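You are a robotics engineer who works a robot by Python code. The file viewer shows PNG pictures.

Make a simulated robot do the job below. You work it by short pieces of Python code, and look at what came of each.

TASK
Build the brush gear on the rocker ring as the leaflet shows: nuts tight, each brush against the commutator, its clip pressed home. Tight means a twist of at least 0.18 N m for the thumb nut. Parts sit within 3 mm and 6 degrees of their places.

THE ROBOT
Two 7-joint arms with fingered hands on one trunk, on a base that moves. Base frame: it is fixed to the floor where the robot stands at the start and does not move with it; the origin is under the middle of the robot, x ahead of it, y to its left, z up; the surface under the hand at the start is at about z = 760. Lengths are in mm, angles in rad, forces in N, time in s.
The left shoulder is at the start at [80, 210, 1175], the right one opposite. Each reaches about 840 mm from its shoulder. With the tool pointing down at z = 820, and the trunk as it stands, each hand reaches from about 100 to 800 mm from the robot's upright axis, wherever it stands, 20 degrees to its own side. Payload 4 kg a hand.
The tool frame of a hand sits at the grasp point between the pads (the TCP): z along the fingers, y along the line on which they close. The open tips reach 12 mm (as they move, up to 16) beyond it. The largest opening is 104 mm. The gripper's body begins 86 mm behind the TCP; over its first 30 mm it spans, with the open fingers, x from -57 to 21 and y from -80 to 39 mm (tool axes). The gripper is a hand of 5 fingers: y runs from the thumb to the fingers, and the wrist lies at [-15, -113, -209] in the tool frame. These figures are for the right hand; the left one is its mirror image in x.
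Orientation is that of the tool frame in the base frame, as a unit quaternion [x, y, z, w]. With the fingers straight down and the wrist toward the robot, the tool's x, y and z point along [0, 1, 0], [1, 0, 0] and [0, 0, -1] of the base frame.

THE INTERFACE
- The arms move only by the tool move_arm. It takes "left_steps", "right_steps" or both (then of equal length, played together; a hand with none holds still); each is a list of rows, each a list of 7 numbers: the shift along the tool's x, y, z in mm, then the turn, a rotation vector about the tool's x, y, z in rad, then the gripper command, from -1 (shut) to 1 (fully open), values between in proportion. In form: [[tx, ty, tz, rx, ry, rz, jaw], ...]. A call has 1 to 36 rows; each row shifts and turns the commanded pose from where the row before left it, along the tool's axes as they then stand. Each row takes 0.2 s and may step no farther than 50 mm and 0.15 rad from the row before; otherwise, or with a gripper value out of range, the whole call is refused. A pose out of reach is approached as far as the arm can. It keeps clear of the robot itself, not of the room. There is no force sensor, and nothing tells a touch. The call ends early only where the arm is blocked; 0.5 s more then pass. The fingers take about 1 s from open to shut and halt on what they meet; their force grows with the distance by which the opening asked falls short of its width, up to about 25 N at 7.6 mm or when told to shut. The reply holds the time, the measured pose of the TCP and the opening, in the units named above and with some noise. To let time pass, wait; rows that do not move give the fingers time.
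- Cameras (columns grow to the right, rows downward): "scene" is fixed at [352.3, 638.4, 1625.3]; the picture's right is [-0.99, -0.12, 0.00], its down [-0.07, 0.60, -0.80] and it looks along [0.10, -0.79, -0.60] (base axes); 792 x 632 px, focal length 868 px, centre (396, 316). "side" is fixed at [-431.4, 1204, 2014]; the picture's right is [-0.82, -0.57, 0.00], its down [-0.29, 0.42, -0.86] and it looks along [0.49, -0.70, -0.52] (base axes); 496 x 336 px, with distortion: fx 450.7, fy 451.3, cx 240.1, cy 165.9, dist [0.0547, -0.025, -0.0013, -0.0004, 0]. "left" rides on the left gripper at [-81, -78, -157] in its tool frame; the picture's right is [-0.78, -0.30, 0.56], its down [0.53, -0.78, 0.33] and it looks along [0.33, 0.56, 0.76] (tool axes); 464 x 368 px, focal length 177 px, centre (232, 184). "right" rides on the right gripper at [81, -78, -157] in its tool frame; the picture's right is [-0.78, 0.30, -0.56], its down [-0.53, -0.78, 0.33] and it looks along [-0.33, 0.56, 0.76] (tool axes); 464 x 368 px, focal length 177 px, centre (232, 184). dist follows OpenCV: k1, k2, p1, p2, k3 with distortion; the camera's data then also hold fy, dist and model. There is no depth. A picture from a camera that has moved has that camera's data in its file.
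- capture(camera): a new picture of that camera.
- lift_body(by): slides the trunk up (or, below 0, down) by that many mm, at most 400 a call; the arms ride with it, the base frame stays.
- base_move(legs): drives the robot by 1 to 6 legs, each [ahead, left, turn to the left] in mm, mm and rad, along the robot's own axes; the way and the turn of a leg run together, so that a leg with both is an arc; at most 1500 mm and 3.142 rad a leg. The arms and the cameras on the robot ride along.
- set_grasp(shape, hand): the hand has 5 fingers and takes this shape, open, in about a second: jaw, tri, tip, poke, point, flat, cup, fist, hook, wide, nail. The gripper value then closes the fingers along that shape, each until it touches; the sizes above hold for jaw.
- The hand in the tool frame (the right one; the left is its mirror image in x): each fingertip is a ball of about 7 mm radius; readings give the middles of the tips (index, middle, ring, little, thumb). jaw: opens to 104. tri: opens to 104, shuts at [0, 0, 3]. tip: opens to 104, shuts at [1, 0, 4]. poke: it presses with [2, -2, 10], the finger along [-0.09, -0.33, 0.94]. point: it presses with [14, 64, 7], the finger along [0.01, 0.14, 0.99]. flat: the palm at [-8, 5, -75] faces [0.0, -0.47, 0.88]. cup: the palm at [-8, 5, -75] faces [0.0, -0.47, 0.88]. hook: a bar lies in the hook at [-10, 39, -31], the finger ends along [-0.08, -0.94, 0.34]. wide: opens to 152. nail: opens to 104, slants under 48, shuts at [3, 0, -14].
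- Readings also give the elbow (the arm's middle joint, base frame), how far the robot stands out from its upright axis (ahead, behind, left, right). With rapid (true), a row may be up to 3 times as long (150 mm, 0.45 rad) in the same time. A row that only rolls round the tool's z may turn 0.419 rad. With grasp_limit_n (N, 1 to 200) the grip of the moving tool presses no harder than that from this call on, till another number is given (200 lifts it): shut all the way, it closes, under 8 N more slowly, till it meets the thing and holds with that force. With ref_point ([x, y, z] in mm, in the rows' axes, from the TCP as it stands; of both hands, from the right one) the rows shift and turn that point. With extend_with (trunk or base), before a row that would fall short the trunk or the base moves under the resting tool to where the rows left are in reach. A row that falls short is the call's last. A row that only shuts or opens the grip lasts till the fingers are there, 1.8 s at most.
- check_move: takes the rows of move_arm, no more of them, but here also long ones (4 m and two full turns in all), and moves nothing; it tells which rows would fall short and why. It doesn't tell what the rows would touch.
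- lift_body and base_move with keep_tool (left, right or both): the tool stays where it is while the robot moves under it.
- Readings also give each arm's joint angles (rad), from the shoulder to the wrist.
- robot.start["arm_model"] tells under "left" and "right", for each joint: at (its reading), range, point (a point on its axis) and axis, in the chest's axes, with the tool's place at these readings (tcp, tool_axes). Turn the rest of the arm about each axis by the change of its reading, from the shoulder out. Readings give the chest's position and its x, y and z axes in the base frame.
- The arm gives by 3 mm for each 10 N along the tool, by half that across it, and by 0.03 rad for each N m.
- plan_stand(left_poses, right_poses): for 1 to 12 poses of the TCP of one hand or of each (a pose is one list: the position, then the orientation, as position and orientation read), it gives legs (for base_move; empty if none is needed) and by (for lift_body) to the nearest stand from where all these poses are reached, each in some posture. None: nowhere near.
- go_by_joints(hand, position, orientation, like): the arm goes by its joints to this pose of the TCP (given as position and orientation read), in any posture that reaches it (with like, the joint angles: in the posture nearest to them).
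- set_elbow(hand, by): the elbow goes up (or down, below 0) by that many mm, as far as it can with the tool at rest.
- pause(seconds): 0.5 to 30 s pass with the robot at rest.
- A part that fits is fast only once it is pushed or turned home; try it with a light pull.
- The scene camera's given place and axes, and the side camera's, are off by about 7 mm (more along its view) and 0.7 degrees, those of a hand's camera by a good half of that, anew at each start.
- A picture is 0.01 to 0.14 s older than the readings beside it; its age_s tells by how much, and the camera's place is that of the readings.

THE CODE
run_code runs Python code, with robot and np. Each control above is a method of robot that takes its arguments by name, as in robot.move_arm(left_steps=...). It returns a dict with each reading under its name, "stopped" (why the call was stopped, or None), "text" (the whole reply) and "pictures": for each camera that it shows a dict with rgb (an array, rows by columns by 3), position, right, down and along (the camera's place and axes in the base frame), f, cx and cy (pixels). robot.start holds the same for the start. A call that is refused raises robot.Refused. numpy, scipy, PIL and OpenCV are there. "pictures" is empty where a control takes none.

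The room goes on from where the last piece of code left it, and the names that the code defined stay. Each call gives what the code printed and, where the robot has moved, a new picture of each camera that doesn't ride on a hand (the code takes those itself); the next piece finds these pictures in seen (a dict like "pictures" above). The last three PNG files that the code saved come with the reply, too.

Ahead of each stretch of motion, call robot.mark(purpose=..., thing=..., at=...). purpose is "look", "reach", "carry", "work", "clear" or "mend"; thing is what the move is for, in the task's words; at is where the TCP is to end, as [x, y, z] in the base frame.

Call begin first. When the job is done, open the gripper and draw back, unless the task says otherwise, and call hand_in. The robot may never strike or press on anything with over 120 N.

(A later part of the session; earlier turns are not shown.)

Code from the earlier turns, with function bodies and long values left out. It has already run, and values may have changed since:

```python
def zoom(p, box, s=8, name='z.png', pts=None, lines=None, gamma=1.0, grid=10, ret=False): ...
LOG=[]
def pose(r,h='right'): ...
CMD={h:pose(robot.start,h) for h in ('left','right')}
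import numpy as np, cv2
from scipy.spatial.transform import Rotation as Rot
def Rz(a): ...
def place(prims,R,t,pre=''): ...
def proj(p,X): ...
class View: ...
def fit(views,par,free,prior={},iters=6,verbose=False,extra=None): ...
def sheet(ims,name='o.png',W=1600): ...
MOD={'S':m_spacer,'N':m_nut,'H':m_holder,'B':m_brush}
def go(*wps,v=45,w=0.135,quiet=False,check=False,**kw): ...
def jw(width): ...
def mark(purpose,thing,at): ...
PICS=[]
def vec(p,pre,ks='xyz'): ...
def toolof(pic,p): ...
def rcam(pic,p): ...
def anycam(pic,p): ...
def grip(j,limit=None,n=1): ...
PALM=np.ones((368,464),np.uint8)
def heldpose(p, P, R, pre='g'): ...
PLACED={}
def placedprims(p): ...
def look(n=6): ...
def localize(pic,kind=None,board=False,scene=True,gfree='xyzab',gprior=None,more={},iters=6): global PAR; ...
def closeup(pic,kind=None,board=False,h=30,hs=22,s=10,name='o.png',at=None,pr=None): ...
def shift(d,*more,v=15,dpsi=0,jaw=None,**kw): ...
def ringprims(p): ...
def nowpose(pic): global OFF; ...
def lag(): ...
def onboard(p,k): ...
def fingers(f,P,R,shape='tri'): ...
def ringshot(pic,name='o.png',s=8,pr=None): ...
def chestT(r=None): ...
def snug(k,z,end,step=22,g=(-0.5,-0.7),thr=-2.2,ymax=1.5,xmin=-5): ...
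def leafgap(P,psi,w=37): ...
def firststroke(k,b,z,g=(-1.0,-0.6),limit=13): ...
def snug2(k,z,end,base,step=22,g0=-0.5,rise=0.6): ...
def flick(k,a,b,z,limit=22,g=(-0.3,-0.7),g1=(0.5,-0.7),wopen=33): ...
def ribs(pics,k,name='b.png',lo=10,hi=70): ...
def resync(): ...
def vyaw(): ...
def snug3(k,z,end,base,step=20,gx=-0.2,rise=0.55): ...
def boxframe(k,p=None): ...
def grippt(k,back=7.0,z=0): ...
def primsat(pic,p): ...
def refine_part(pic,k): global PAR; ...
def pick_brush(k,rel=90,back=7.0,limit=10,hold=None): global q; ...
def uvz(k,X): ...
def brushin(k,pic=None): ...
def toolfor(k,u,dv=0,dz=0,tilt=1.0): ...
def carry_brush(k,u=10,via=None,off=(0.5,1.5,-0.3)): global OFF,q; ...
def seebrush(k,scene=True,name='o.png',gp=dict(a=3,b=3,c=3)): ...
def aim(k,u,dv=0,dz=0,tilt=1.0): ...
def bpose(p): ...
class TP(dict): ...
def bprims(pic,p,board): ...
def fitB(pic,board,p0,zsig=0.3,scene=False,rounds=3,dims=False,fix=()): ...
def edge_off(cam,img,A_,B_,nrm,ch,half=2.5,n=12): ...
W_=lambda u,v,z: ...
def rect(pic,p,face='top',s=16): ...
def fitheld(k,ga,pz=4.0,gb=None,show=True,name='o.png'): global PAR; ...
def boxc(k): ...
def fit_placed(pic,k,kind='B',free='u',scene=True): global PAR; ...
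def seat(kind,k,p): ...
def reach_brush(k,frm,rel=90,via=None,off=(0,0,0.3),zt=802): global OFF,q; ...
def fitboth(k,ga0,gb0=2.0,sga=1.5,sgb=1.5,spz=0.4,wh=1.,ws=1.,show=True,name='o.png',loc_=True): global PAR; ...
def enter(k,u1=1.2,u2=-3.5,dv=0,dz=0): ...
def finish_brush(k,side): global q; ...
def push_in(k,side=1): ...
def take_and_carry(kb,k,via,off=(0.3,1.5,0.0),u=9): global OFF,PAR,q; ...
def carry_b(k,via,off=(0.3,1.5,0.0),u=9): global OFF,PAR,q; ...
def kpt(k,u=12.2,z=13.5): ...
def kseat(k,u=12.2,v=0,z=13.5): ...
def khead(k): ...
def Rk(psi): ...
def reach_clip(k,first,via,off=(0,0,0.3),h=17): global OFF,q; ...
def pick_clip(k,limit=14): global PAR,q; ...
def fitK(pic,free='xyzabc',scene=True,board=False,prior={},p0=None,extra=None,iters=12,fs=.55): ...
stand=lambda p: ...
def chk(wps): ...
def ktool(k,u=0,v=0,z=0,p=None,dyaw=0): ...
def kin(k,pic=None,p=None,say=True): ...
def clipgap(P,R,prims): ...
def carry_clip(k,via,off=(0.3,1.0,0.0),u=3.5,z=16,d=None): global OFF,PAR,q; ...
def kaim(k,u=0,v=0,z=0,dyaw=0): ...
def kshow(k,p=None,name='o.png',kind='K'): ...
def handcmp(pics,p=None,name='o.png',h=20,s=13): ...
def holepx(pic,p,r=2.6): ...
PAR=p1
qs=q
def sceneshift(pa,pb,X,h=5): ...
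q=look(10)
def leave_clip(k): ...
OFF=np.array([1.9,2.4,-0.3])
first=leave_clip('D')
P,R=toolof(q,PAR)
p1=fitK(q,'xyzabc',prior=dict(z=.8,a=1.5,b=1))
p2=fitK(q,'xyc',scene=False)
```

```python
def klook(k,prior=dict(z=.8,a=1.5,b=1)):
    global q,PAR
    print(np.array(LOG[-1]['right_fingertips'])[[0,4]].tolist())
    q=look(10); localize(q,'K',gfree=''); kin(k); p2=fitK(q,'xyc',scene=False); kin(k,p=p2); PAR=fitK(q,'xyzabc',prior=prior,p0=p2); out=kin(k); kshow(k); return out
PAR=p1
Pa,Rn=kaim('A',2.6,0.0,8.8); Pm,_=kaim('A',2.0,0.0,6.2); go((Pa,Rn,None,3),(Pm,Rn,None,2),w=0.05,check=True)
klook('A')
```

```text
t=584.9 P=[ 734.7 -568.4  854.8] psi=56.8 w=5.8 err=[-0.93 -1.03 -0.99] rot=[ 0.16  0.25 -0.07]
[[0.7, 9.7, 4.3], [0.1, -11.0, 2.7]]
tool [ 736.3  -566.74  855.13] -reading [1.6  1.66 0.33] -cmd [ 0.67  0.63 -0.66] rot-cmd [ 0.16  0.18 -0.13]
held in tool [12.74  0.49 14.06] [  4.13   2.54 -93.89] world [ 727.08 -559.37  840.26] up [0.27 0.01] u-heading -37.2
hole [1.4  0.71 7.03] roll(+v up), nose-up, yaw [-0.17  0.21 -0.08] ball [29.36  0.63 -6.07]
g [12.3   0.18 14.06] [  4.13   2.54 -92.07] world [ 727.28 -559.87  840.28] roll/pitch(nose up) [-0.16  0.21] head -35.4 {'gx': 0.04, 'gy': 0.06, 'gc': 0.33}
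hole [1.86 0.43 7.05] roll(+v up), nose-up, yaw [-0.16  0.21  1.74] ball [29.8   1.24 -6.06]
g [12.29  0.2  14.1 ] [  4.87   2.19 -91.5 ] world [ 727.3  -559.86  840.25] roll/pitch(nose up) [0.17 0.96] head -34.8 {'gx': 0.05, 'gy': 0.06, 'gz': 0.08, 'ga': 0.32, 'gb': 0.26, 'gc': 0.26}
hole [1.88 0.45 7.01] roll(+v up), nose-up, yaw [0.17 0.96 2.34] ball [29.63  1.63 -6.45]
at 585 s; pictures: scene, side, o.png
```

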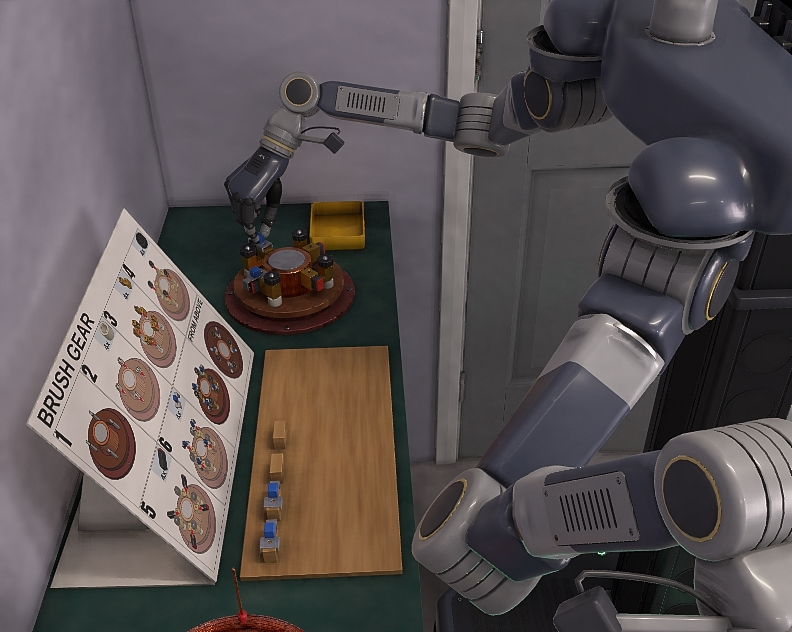

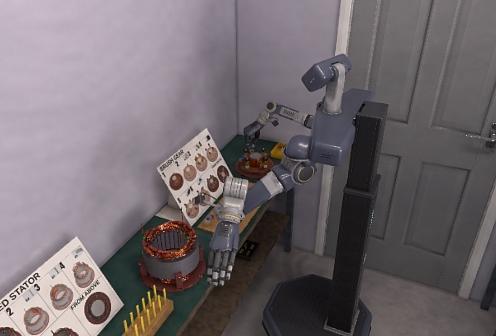

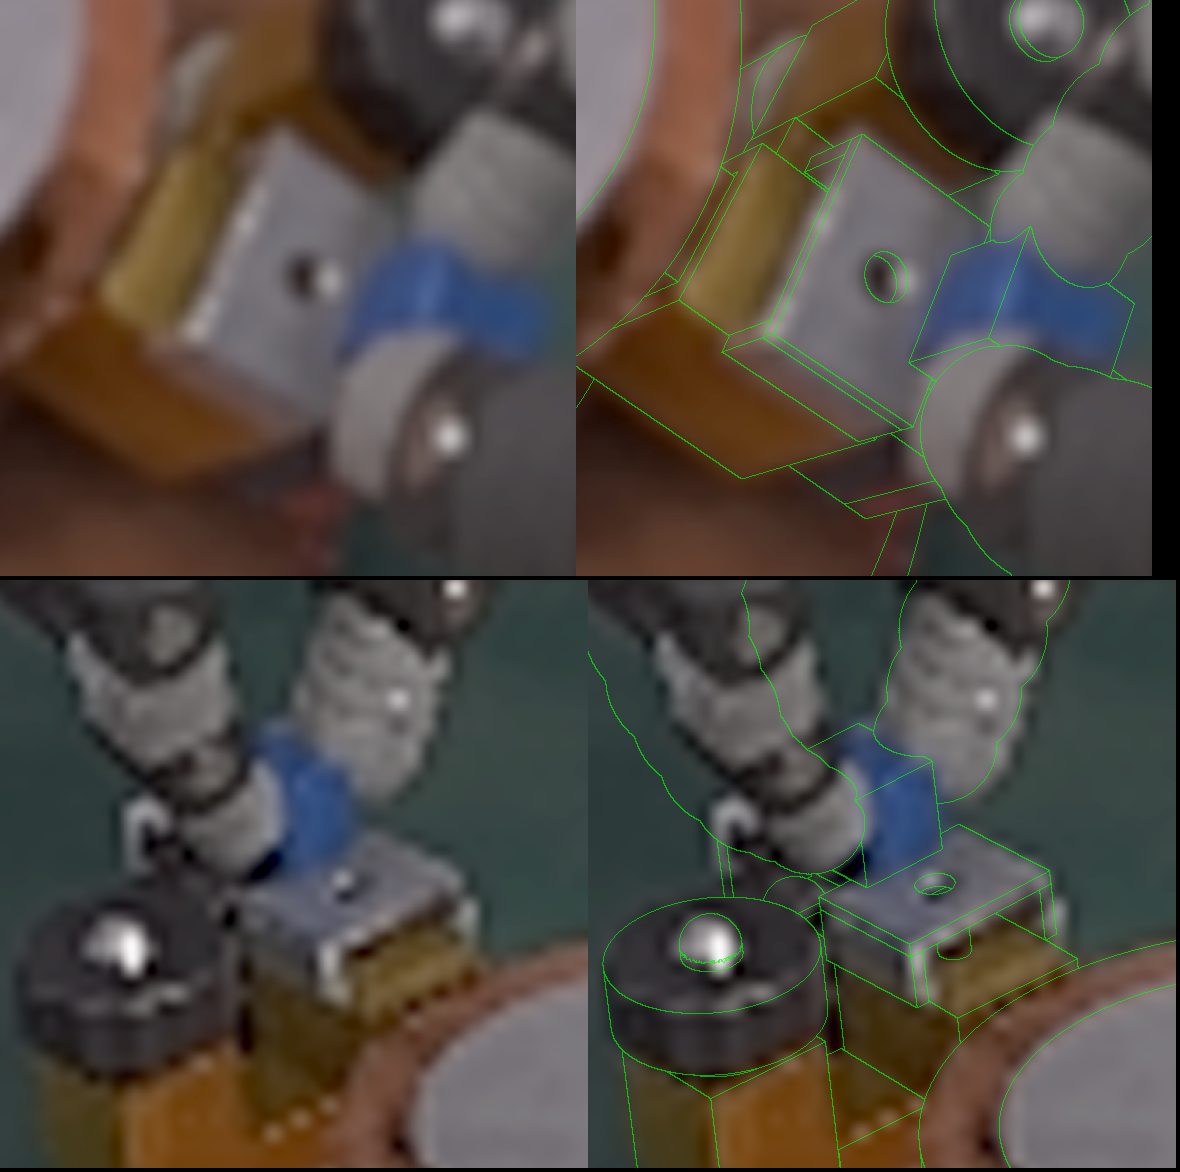

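```python
Pa,Rn=kaim('A',1.0,-0.1,6.3,dyaw=0.6); Pm,_=kaim('A',0.0,-0.1,4.6,dyaw=0.6); go((Pa,Rn,None,1.5),(Pm,Rn,None,1.5),w=0.04,check=True)
klook('A')
```

```text
t=586.0 P=[ 733.2 -567.6  851.2] psi=55.0 w=5.8 err=[-0.21 -0.84 -2.37] rot=[ 0.09  0.1  -0.18]
[[0.7, 9.7, 4.3], [0.1, -11.0, 3.2]]
tool [ 734.81 -566.26  852.  ] -reading [1.61 1.34 0.8 ] -cmd [ 1.4   0.51 -1.57] rot-cmd [ 0.02  0.07 -0.13]
held in tool [12.29  0.2  14.1 ] [  4.87   2.19 -91.5 ] world [ 726.23 -559.33  836.89] up [-0.11  0.15] u-heading -36.5
hole [0.7  0.23 3.66] roll(+v up), nose-up, yaw [-0.06 -0.17  0.6 ] ball [28.74  0.51 -9.25]
g [12.18 -0.05 14.1 ] [  4.87   2.19 -91.29] world [ 726.18 -559.6   836.89] roll/pitch(nose up) [-0.06 -0.17] head -36.3 {'gx': 0.05, 'gy': 0.07, 'gc': 0.44}
hole [ 0.82 -0.01  3.66] roll(+v up), nose-up, yaw [-0.06 -0.17  0.81] ball [28.86  0.37 -9.25]
g [12.28 -0.07 14.14] [  5.37   1.73 -90.82] world [ 726.09 -559.55  836.84] roll/pitch(nose up) [0.4  0.34] head -35.8 {'gx': 0.05, 'gy': 0.06, 'gz': 0.08, 'ga': 0.34, 'gb': 0.27, 'gc': 0.29}
hole [ 0.72 -0.03  3.61] roll(+v up), nose-up, yaw [0.4  0.34 1.31] ball [28.63  0.69 -9.56]
at 586 s; pictures: scene, side, o.png
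```

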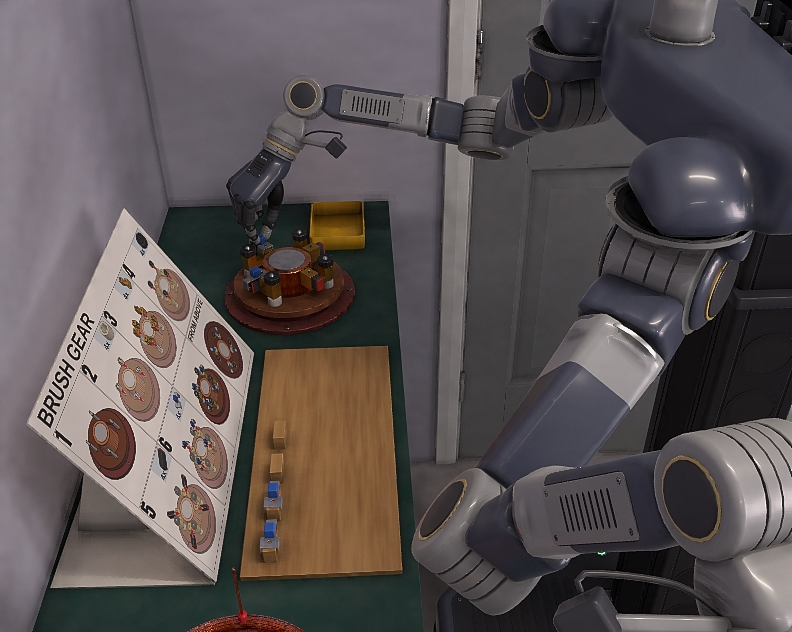

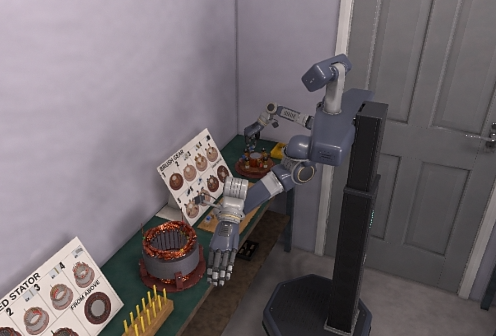

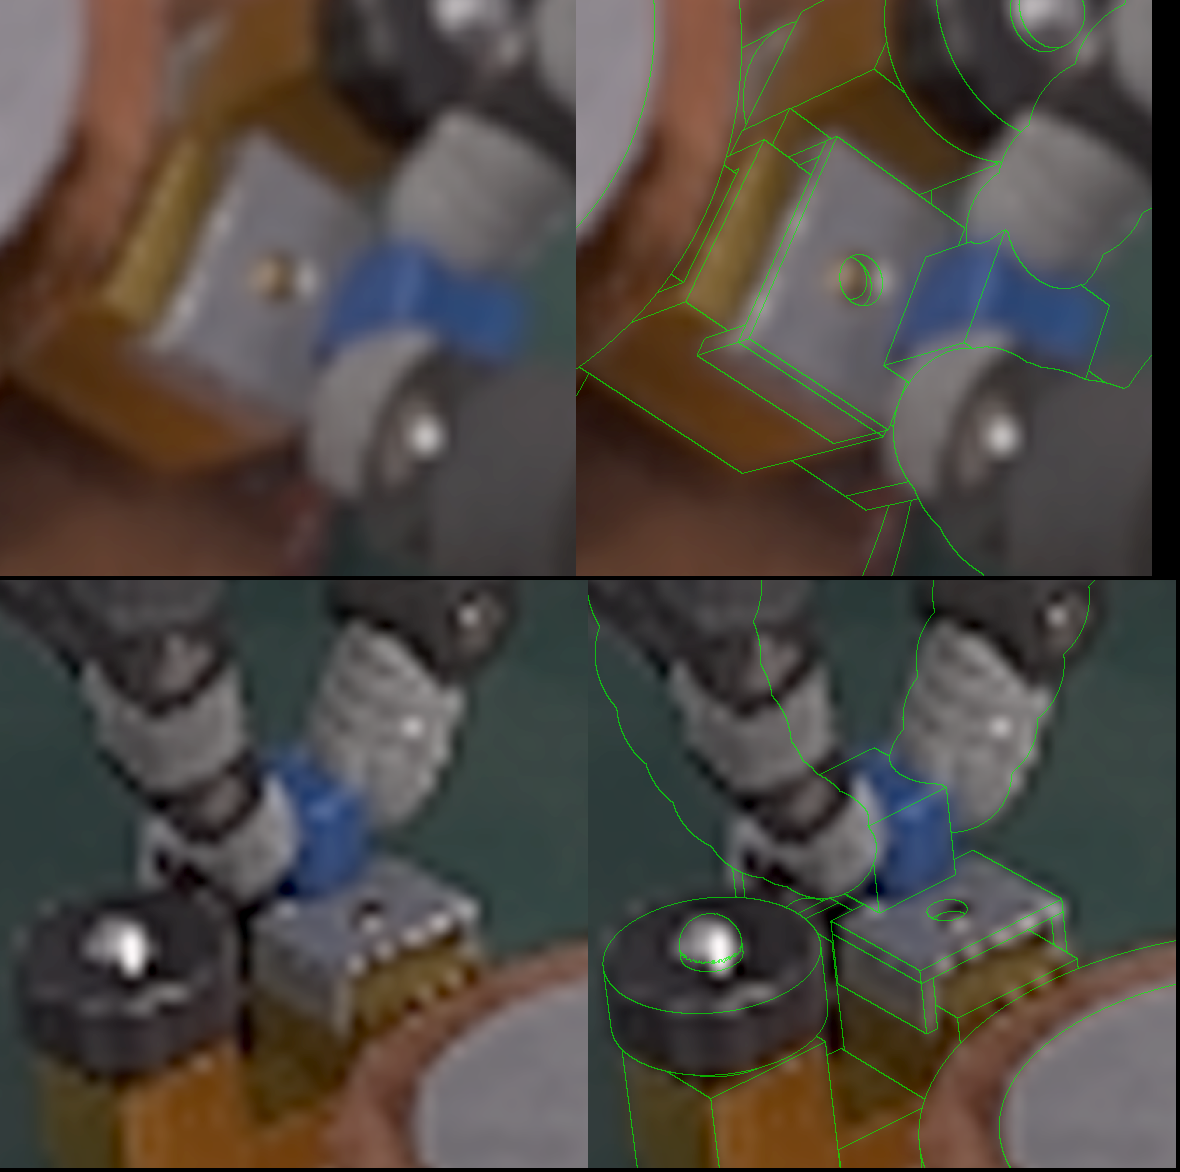

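```python
def press_clip(k,over=4.6):
    global Z0,qs
    d,ang=kin(k,say=False); P,R=nowpose(q); Z0=OFF[2]; t,Rb=seat('K',k,PAR); mark('work','clip',ktool(k)[0])
    side=-Rb[:,0]*np.clip(d[0]-0.2,-.6,.6)-Rb[:,1]*np.clip(d[1],-.5,.5)
    shift(side+[0,0,-min(2,d[2])],[0,0,-(d[2]+over-min(2,d[2]))],v=2.2)
    out=klook(k); qs=q; P,R=toolof(q,PAR); print('press about %.0f N'%(((P-q['cmd'][0])[2]-Z0)/0.3))
press_clip('A')
```

```text
t=587.0 P=[ 734.  -567.1  847.9] psi=54.8 w=5.9 err=[ 0.98 -0.68  2.54] rot=[ 0.04 -0.12 -0.39]
[[0.7, 9.7, 4.3], [0.1, -11.0, 3.2]]
tool [ 734.84 -566.1   847.63] -reading [ 0.84  1.   -0.27] -cmd [1.82 0.32 2.27] rot-cmd [ 0.07 -0.11 -0.31]
held in tool [12.28 -0.07 14.14] [  5.37   1.73 -90.82] world [ 726.18 -559.35  832.45] up [-0.13 -0.57] u-heading -36.0
hole [ 0.68  0.18 -0.78] roll(+v up), nose-up, yaw [0.54 0.23 1.13] ball [ 28.62   0.85 -13.89]
g [12.01  0.04 14.14] [  5.37   1.73 -90.1 ] world [ 726.46 -559.43  832.48] roll/pitch(nose up) [0.54 0.22] head -35.3 {'gx': 0.07, 'gy': 0.08, 'gc': 0.41}
hole [ 0.95  0.29 -0.75] roll(+v up), nose-up, yaw [0.54 0.22 1.85] ball [ 28.88   1.32 -13.86]
g [11.97 -0.41 13.75] [  5.51   1.88 -90.23] world [ 726.2  -559.81  832.86] roll/pitch(nose up) [0.39 0.36] head -35.4 {'gx': 0.06, 'gy': 0.07, 'gz': 0.07, 'ga': 0.35, 'gb': 0.28, 'gc': 0.37}
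hole [ 0.97 -0.17 -0.37] roll(+v up), nose-up, yaw [0.39 0.36 1.72] ball [ 28.87   0.75 -13.55]
press about 13 N
at 587 s; pictures: scene, side, o.png
```

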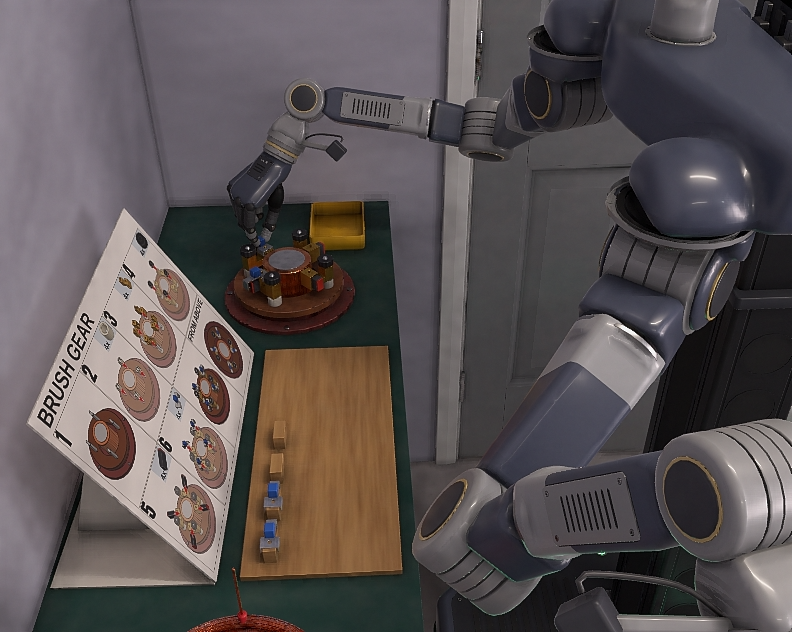

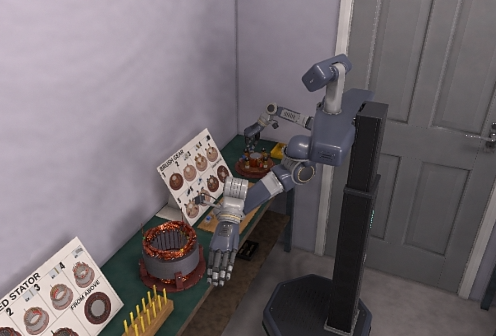

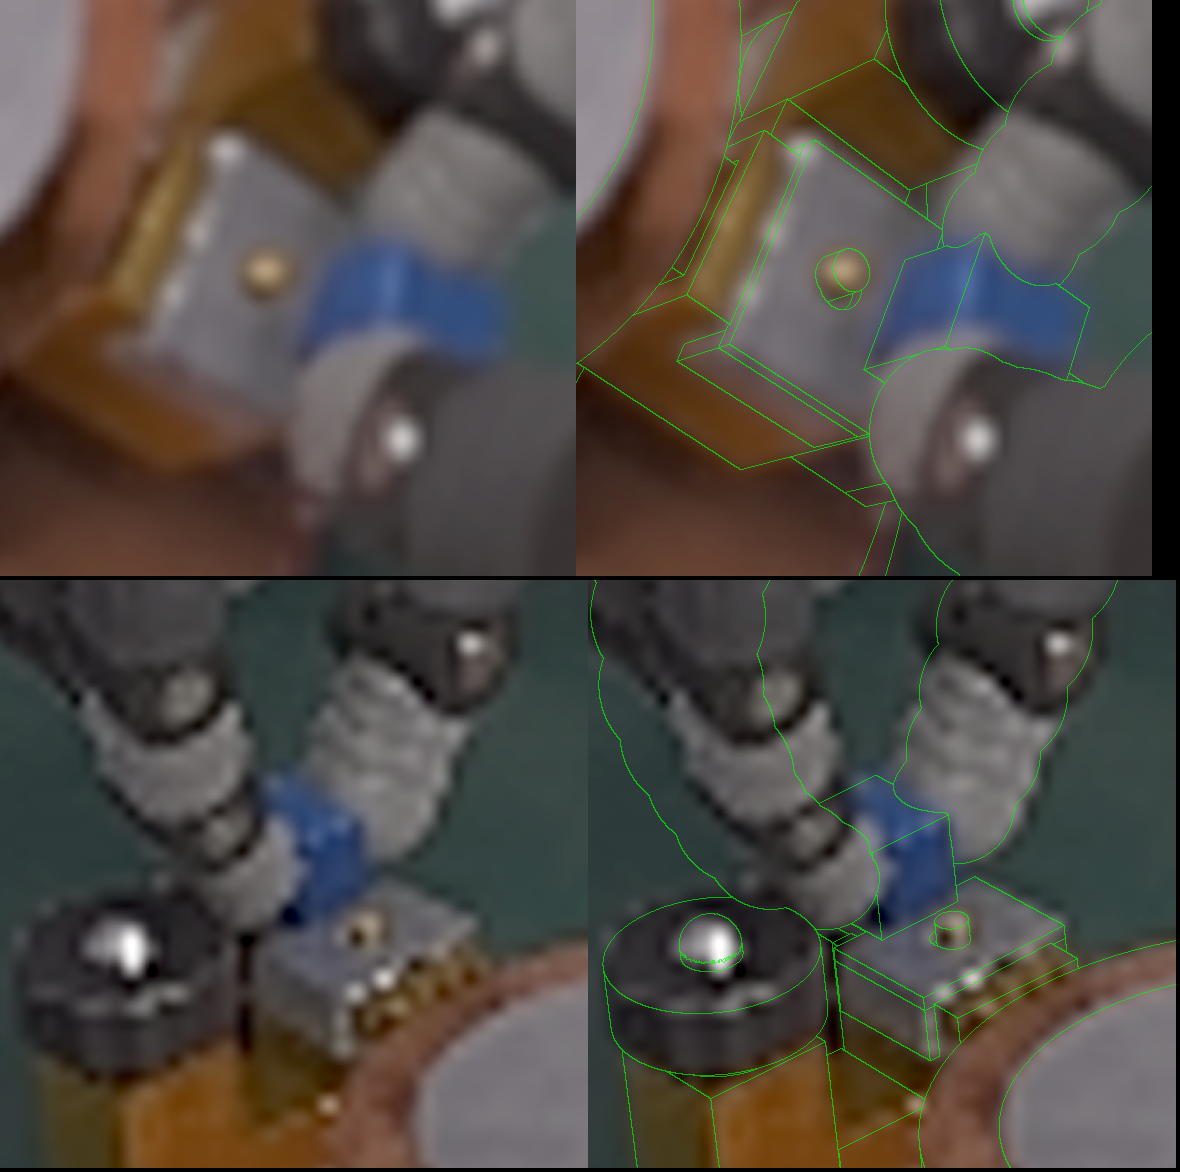

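```python
def pull_clip(k,pull=3.2):
    global q
    P,R=toolof(q,PAR); comp=(P-q['cmd'][0])[2]-Z0
    shift([0,0,comp+pull],v=3)
    print(np.array(LOG[-1]['right_fingertips'])[[0,4]].tolist())
    q=look(10); P2,_=localize(q,'K',gfree=''); print('hand rose %.2f, pull about %.1f N'%(P2[2]-P[2],-((P2-q['cmd'][0])[2]-Z0)/0.3))
    for X,h in ((kseat(k,-5,0,1),5),(kseat(k,30,0,-3),4),(kseat(k,12,0,10),3)): print(sceneshift(qs,q,X,h))
    p=fitK(q,'xyzabc',prior=dict(z=1.5,a=2,b=1.5)); kin(k,p=p); kshow(k,p)
pull_clip('A')
```

```text
t=587.7 P=[ 734.  -566.5  849.4] psi=54.9 w=6.0 err=[ 0.98 -0.08 -3.  ] rot=[ 0.02  0.24 -0.29]
[[0.7, 9.7, 4.3], [0.1, -11.0, 3.2]]
tool [ 734.53 -565.93  848.73] -reading [ 0.53  0.57 -0.67] -cmd [ 1.51  0.49 -3.67] rot-cmd [-0.08  0.07 -0.24]
held in tool [11.97 -0.41 13.75] [  5.51   1.88 -90.23] world [ 725.83 -559.69  833.97] up [ 0.24 -0.37] u-heading -35.4
hand rose 1.10, pull about 7.0 N
(array([ 0.07, -0.  ]), array([-0.05, -0.5 ]))
(array([-0.08, -0.28]), array([-0.06, -0.5 ]))
(array([0., 0.]), array([-0.06, -0.51]))
g [11.8  -0.16 14.46] [  5.81   1.92 -89.97] world [ 726.18 -559.6   833.29] roll/pitch(nose up) [0.12 0.71] head -35.1 {'gx': 0.06, 'gy': 0.07, 'gz': 0.09, 'ga': 0.44, 'gb': 0.36, 'gc': 0.35}
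hole [ 0.83 -0.02  0.05] roll(+v up), nose-up, yaw [0.12 0.71 2.05] ball [ 28.64   1.01 -13.29]
at 588 s; pictures: scene, side, o.png
```

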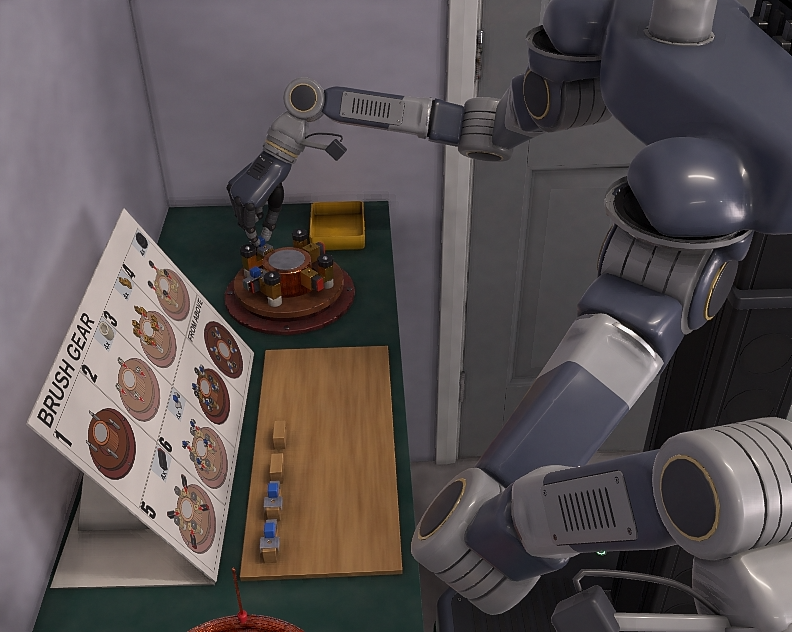

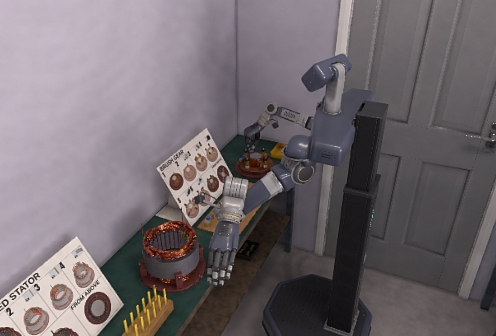

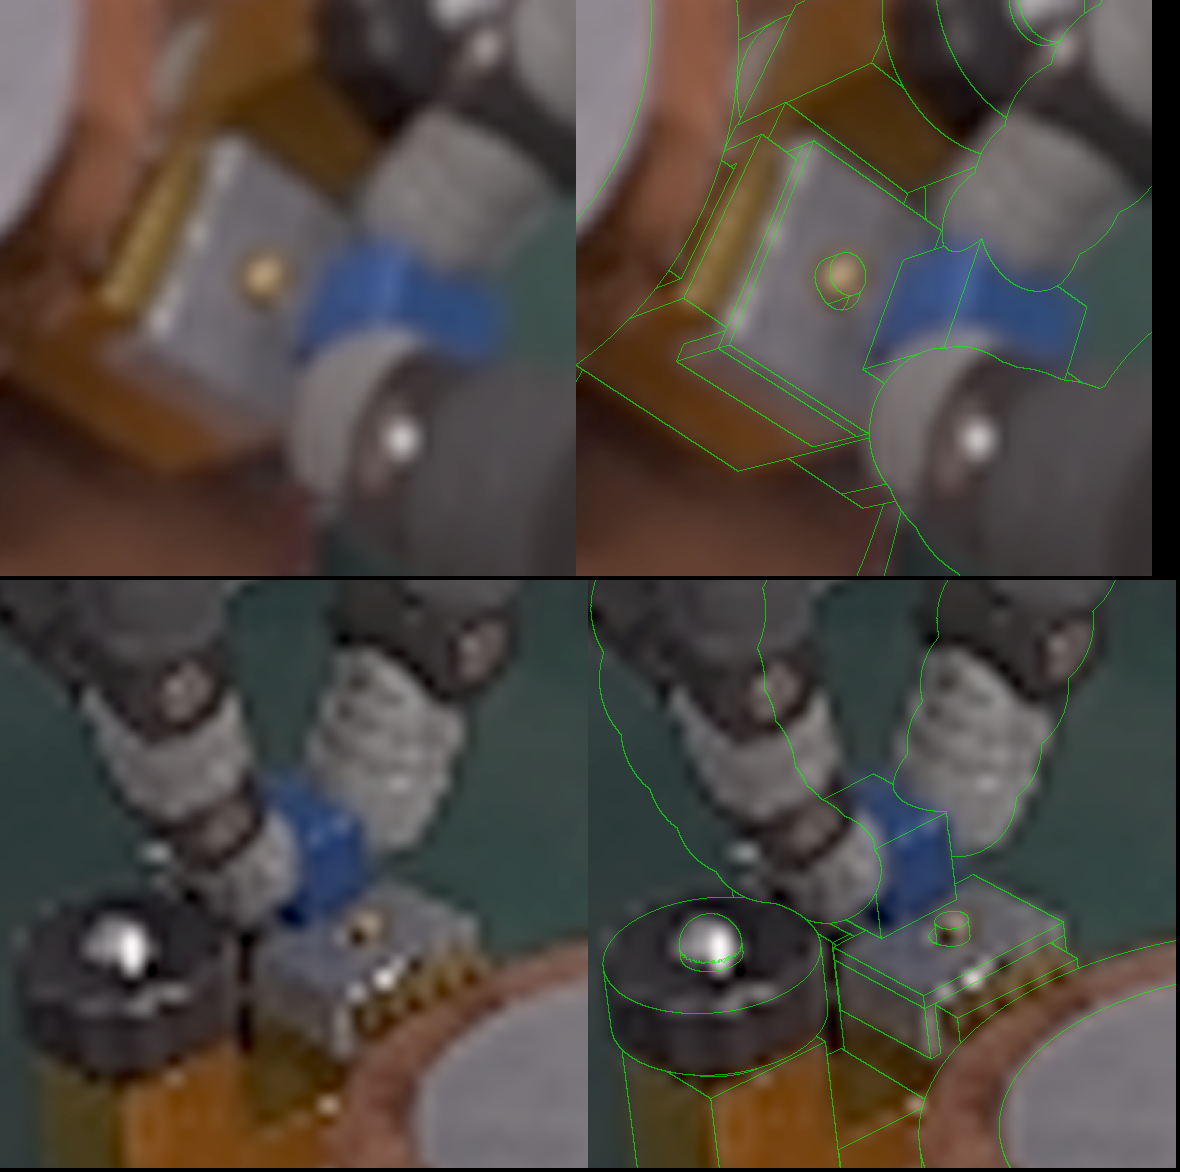

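```python
OFF=np.array([1.4,0.5,-1.2])
first=leave_clip('A')
reach_clip('K2',first,(655,-300,880),off=(0.0,-0.5,-0.2))
closeup(q,board=True,at=kpt('K2',10,3),h=36,hs=24); ringshot(q['scene'],'r.png')
```

```text
t=589.2 P=[ 732.3 -567.1  848.2] psi=54.9 w=17.2 err=[-0.72 -0.68 -4.2 ] rot=[-0.08  0.28 -0.3 ]
leaflet gap 48.2 rows 16
t=593.5 P=[597.  -64.7 824.7] psi=9.9 w=21.6 err=[1.63 0.26 0.27] rot=[-0.1   0.06  0.09]
[-0.192, 0.897, -1.23, 1.333, 0.154, -1.518, 1.34] [478.4, -398.3, 983.7]
tool [596.2  -64.73 825.07] -reading [-0.8  -0.03  0.37] -cmd [0.83 0.23 0.64] rot-cmd [-0.13  0.13  0.  ]
at 594 s; pictures: scene, side, o.png, r.png
```

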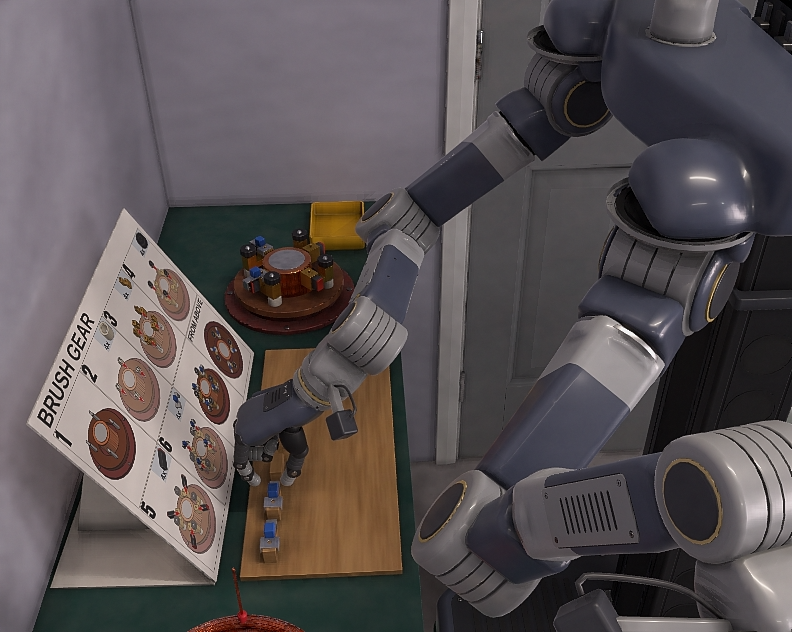

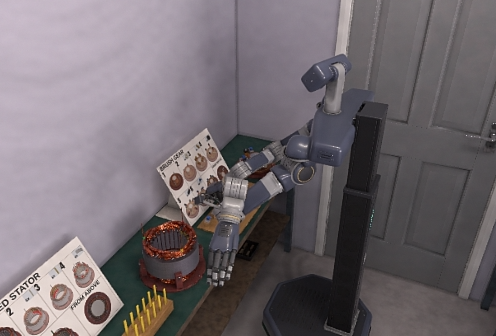

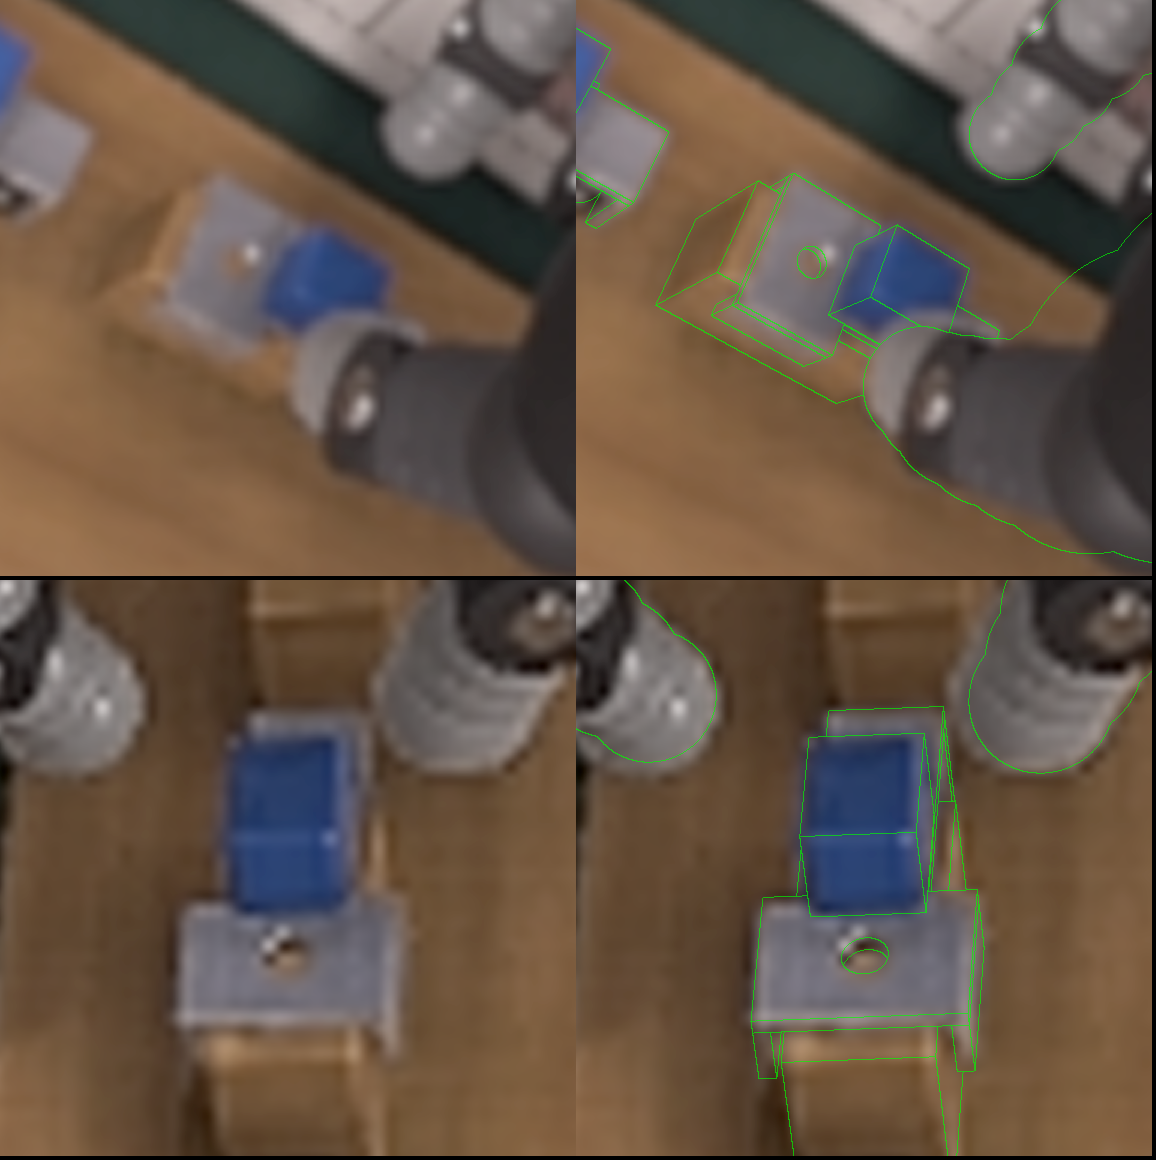

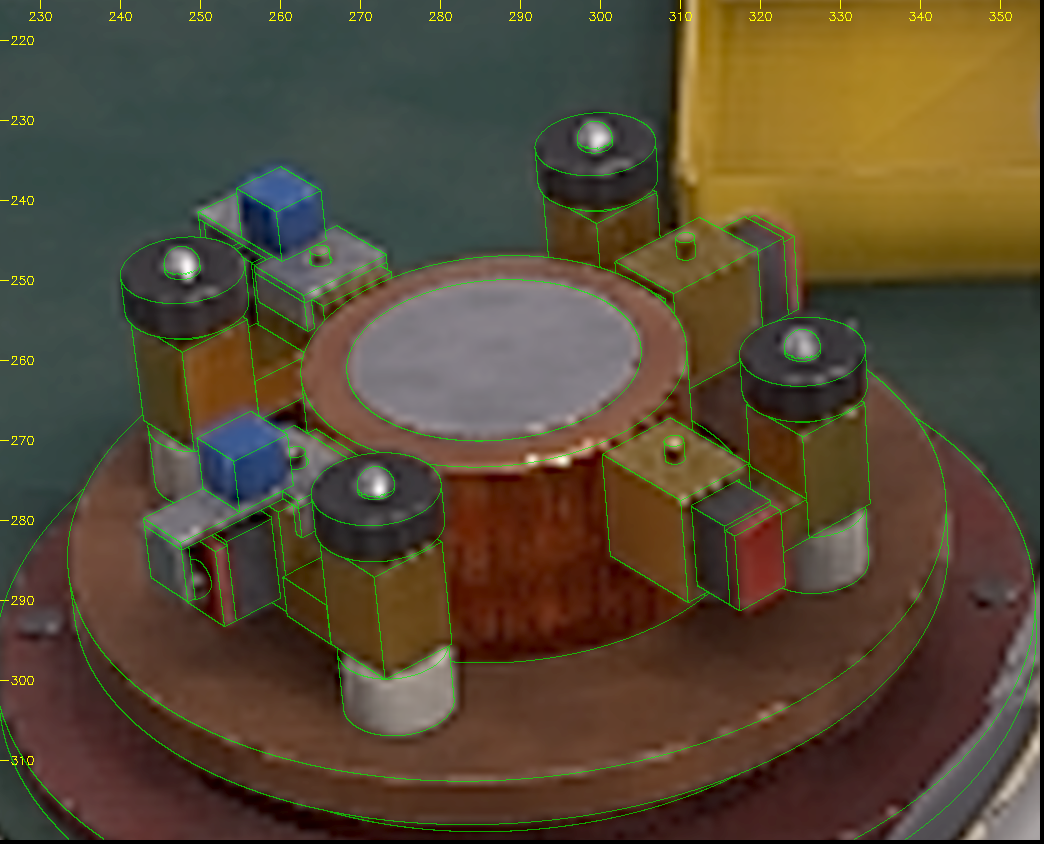

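```python
print([k for k in LOG[-1] if k not in('text','pictures')])
for r in LOG[-20:]:
    print(r.get('time_s',r.get('t','')),pose(r)[0],chestT(r)[0],np.round(r['right_joint angles'],3).tolist(),r['right_width'])
print(LOG[-2]['text'])
```

```text
['stopped', 't', 'left_position', 'left_orientation', 'left_width', 'left_shape', 'left_fingertips', 'left_joint angles', 'left_elbow', 'right_position', 'right_orientation', 'right_width', 'right_shape', 'right_fingertips', 'right_joint angles', 'right_elbow', "right joints allow a turn about the tool's z of", 'trunk travel left (down, up)', 'robot x, y, heading', 'stands out', 'chest position', 'chest axes']
559.2 [ 617.6 -186.7  808.2] [ 143.6 -267.2 1176.6] [-1.546, 0.677, 1.379, 1.662, -0.716, -1.065, 0.07] 6.4
564.1 [ 718.5 -476.1  865.2] [ 144.6 -267.7 1177.7] [0.485, 1.321, -1.237, 0.368, 1.644, -1.976, -2.354] 6.5
565.4 [ 719.1 -478.4  856.2] [ 144.7 -267.7 1177.7] [0.524, 1.293, -1.222, 0.415, 1.646, -1.941, -2.353] 7.9
566.3 [ 718.2 -477.4  853.2] [ 144.8 -267.6 1177.7] [0.492, 1.3, -1.232, 0.372, 1.63, -1.958, -2.416] 7.7
567.1 [ 714.5 -478.9  851.7] [ 144.9 -267.7 1177.7] [0.525, 1.286, -1.229, 0.422, 1.63, -1.951, -2.403] 7.7
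567.9 [ 714.8 -479.3  848.6] [ 144.9 -267.7 1177.7] [0.532, 1.278, -1.216, 0.415, 1.635, -1.939, -2.372] 7.6
569.0 [ 716.1 -480.5  846.5] [ 144.6 -267.2 1177.8] [0.534, 1.274, -1.213, 0.415, 1.634, -1.934, -2.375] 7.7
570.0 [ 716.  -479.   848.7] [ 146.4 -268.2 1177. ] [0.541, 1.274, -1.21, 0.433, 1.632, -1.937, -2.365] 7.6
570.4 [ 716.  -479.1  849.2] [ 146.5 -268.2 1177. ] [0.541, 1.274, -1.21, 0.435, 1.632, -1.939, -2.363] 7.3
571.7 [ 714.9 -480.7  853.1] [ 145.6 -267.8 1176.6] [0.543, 1.278, -1.21, 0.435, 1.632, -1.946, -2.361] 17.4
577.1 [ 607.9 -124.6  822.8] [ 144.5 -266.4 1174.1] [0.044, 0.784, -1.271, 1.531, 0.086, -1.524, 1.23] 24.0
578.1 [ 607.8 -127.   808.9] [ 144.3 -266.5 1174.1] [0.044, 0.756, -1.283, 1.503, 0.059, -1.492, 1.248] 19.0
579.4 [ 607.7 -127.4  806.8] [ 144.4 -266.5 1174.1] [0.044, 0.756, -1.285, 1.503, 0.059, -1.492, 1.248] 6.6
583.9 [ 735.  -569.7  857.3] [ 144.  -267.2 1175.4] [1.216, 1.019, -1.169, 1.208, 1.454, -1.236, -0.965] 5.9
584.9 [ 734.7 -568.4  854.8] [ 144.  -267.2 1175.4] [1.197, 1.026, -1.169, 1.189, 1.468, -1.262, -1.061] 5.8
586.0 [ 733.2 -567.6  851.2] [ 144.  -267.2 1175.4] [1.22, 1.007, -1.183, 1.232, 1.428, -1.232, -1.021] 5.8
587.0 [ 734.  -567.1  847.9] [ 145.  -268.1 1175.6] [1.22, 0.997, -1.183, 1.227, 1.421, -1.222, -1.03] 5.9
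587.7 [ 734.  -566.5  849.4] [ 144.5 -269.9 1175. ] [1.22, 0.998, -1.183, 1.236, 1.417, -1.229, -1.021] 6.0
589.2 [ 732.3 -567.1  848.2] [ 143.8 -268.5 1175.1] [1.222, 0.998, -1.183, 1.237, 1.417, -1.232, -1.019] 17.2
593.5 [597.  -64.7 824.7] [ 144.5 -266.7 1175.4] [-0.192, 0.897, -1.23, 1.333, 0.154, -1.518, 1.34] 21.6
t: 589.2
left_position: [168.8, 463.3, 1093.5]
left_orientation: [-0.189, 0.975, 0.12, -0.015]
left_width: 103.6
left_shape: jaw
left_fingertips: [[-6.3, 58.0, 3.5], [11.4, 58.9, 4.7], [28.7, 60.4, 0.0], [43.2, 56.7, -18.9], [0.5, -58.7, 2.1]]
left_joint angles: [0.843, 1.143, 0.667, 1.684, -0.808, -1.566, -0.171]
left_elbow: [335.7, 168.3, 1035.1]
right_position: [732.3, -567.1, 848.2]
right_orientation: [0.302, 0.952, 0.003, 0.046]
right_width: 17.2
right_shape: tip
right_fingertips: [[1.1, 12.7, 2.3], [-7.9, -3.5, -58.0], [-25.1, -3.8, -65.8], [-37.5, -5.8, -71.0], [1.1, -16.5, 2.3]]
right_joint angles: [1.222, 0.998, -1.183, 1.237, 1.417, -1.232, -1.019]
right_elbow: [362.0, -686.8, 1007.7]
right joints allow a turn about the tool's z of: [2.618, -1.92]
trunk travel left (down, up): [-551.0, 289.0]
robot x, y, heading: [141.1, -269.4, 0.174]
stands out: [585.0, 270.0, 786.0, 531.0]
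chest position: [143.8, -268.5, 1175.1]
chest axes: [[0.986, 0.1666, -0.0021], [-0.1666, 0.986, 0.0005], [0.0021, -0.0002, 1.0]]
at 594 s; pictures: none, as the robot has not moved
```

```python
names=[p.get('name') for p in PICS]; pA=PICS[names.index(qs['name'])]; pD=PICS[names.index('q183')]
print(qs['name'],names[-5:])
for X,h in ((kseat('A',-5,0,1),4),(kseat('A',0,0,2),2),(kseat('A',6,0,8),2)): print('A',sceneshift(pA,q,X,h)[0])
for X,h in ((kseat('D',32,0,-3),4),(kseat('D',19,0,6),2)): print('D',sceneshift(pD,q,X,h)[0])
def fitclip(k,pics,free='uvzbp',hand=()):
    p={**PAR,**{'f'+c:0. for c in 'uvzabp'}}
    def prs(p):
        t,R=seat('K',k,p); Rr=R@Rz(p['fb'])@Rot.from_rotvec(np.radians([p['fa'],p['fp'],0])).as_matrix()
        return ringprims(p)+[o for o in placedprims(p) if not o['tag'].startswith('onK'+k)]+place(MOD['K'](p),Rr,t+R@vec(p,'f','uvz'),'it')
    V=[View(lambda p,pic=pic:(anycam(pic['scene'],p),prs(p)),p,.55,focus=['it'],skip=['F'],ss=4) for pic in pics]
    V+=[View(lambda p,pic=pic:(rcam(pic,p),prs(p)+fingers(np.array(pic['reading']['right_fingertips']),*toolof(pic,p),'tip')),p,.95,focus=['it'],skip=['F'],mask=PALM) for pic in hand]
    fr={'f'+c:(.3 if c in 'uvz' else 1.) for c in free}; pr={n:(0,(.4 if n[1] in 'uv' else 2 if n[1]=='z' else 4)/3) for n in fr}
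    p,sd=fit(V,p,fr,pr,iters=12); print(k,{n:round(float(p[n]),2) for n in fr})
for k in 'AD': fitclip(k,[q]); fitclip(k,[q],'z')
cam=anycam(q['scene'],PAR); c=proj(cam,kseat('A',8,0,2)).astype(int); b=(c[0]-16,c[1]-16,c[0]+16,c[1]+16)
sheet([zoom(p_['scene'],b,15,gamma=.7,ret=True) for p_ in (pA,PICS[-2],q)])
```

```text
q191 ['q189', 'q190', 'q191', 'q192', 'q193']
A [-0.05 -0.03]
A [ 0.01 -0.09]
A [0. 0.]
D [-0.46  0.08]
D [0.   0.97]
A {'fu': 0.04, 'fv': 0.11, 'fz': 0.18, 'fb': -0.59, 'fp': 0.29}
A {'fz': 0.16}
D {'fu': 0.15, 'fv': -0.12, 'fz': 0.21, 'fb': -2.04, 'fp': 0.61}
D {'fz': 0.37}
at 594 s; pictures: o.png
```

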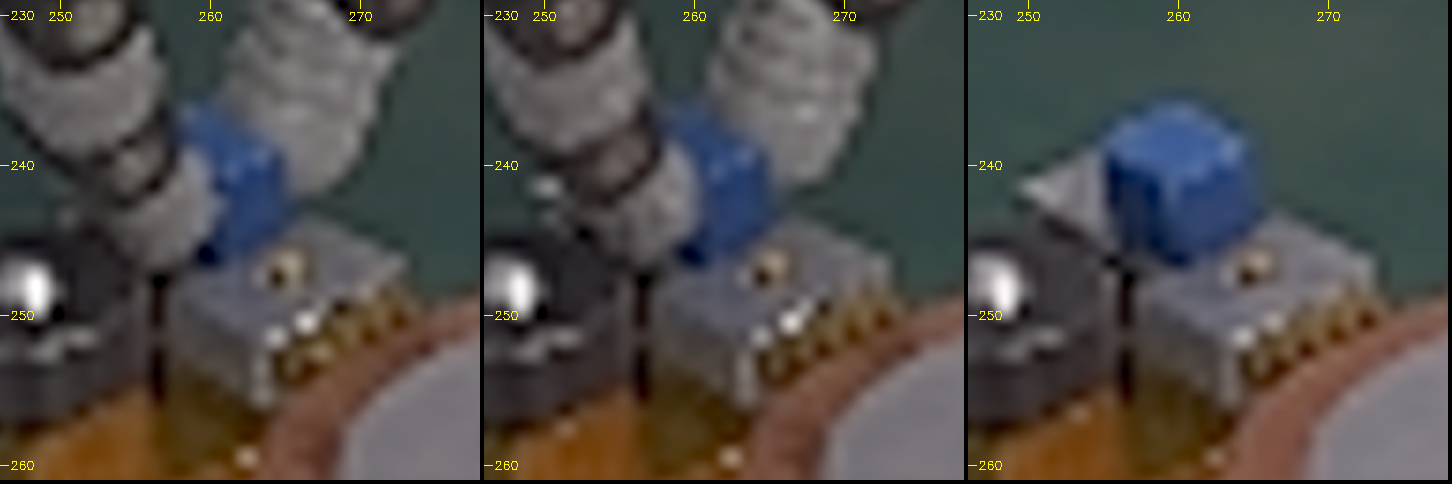

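```python
pick_clip('K2')
P,R=toolof(q,PAR); closeup(q,'K',board=True,at=heldpose(PAR,P,R)[0]+[1,-6,3],h=30,hs=24)
p1=fitK(q,board=True,extra=lambda p:onboard(p,'K2')[-1:])
```

```text
K2 [0.35, -0.03, -0.27]
t=594.4 P=[596.8 -65.8 806.9] psi=9.3 w=19.0 err=[1.6  0.27 0.29] rot=[ 0.12  0.06 -0.2 ]
t=595.7 P=[596.5 -65.9 806.6] psi=9.3 w=6.0 err=[ 1.3   0.17 -0.01] rot=[ 0.12  0.06 -0.2 ]
[[3.2, 9.7, 3.5], [-8.0, -2.0, -51.2], [-24.6, -7.1, -60.3], [-36.1, -7.6, -66.9], [-0.3, -11.2, 3.3]]
tool [596.59 -66.26 807.03] -reading [ 0.09 -0.36  0.43] -cmd [ 1.38 -0.19  0.42] rot-cmd [ 0.    0.09 -0.14]
expected [12.37 -1.56 13.96] [-0.12  3.06 -0.  ] -89.848037286902
tool [596.58 -66.26 807.06] -reading [ 0.08 -0.36  0.46] -cmd [ 1.37 -0.19  0.46] rot-cmd [ 0.    0.08 -0.13]
held in tool [11.92 -1.94 13.96] [ -0.12   3.06 -85.65] world [593.45 -54.66 793.05] up [-0.01  0.  ] u-heading -76.3
g [11.56 -1.71 15.03] [  2.66   3.59 -84.45] world [593.79 -54.97 791.99] roll/pitch(nose up) [-0.24  2.82] head -75.0 {'gx': 0.05, 'gy': 0.05, 'gz': 0.06, 'ga': 0.25, 'gb': 0.23, 'gc': 0.21}
at 596 s; pictures: scene, side, o.png
```

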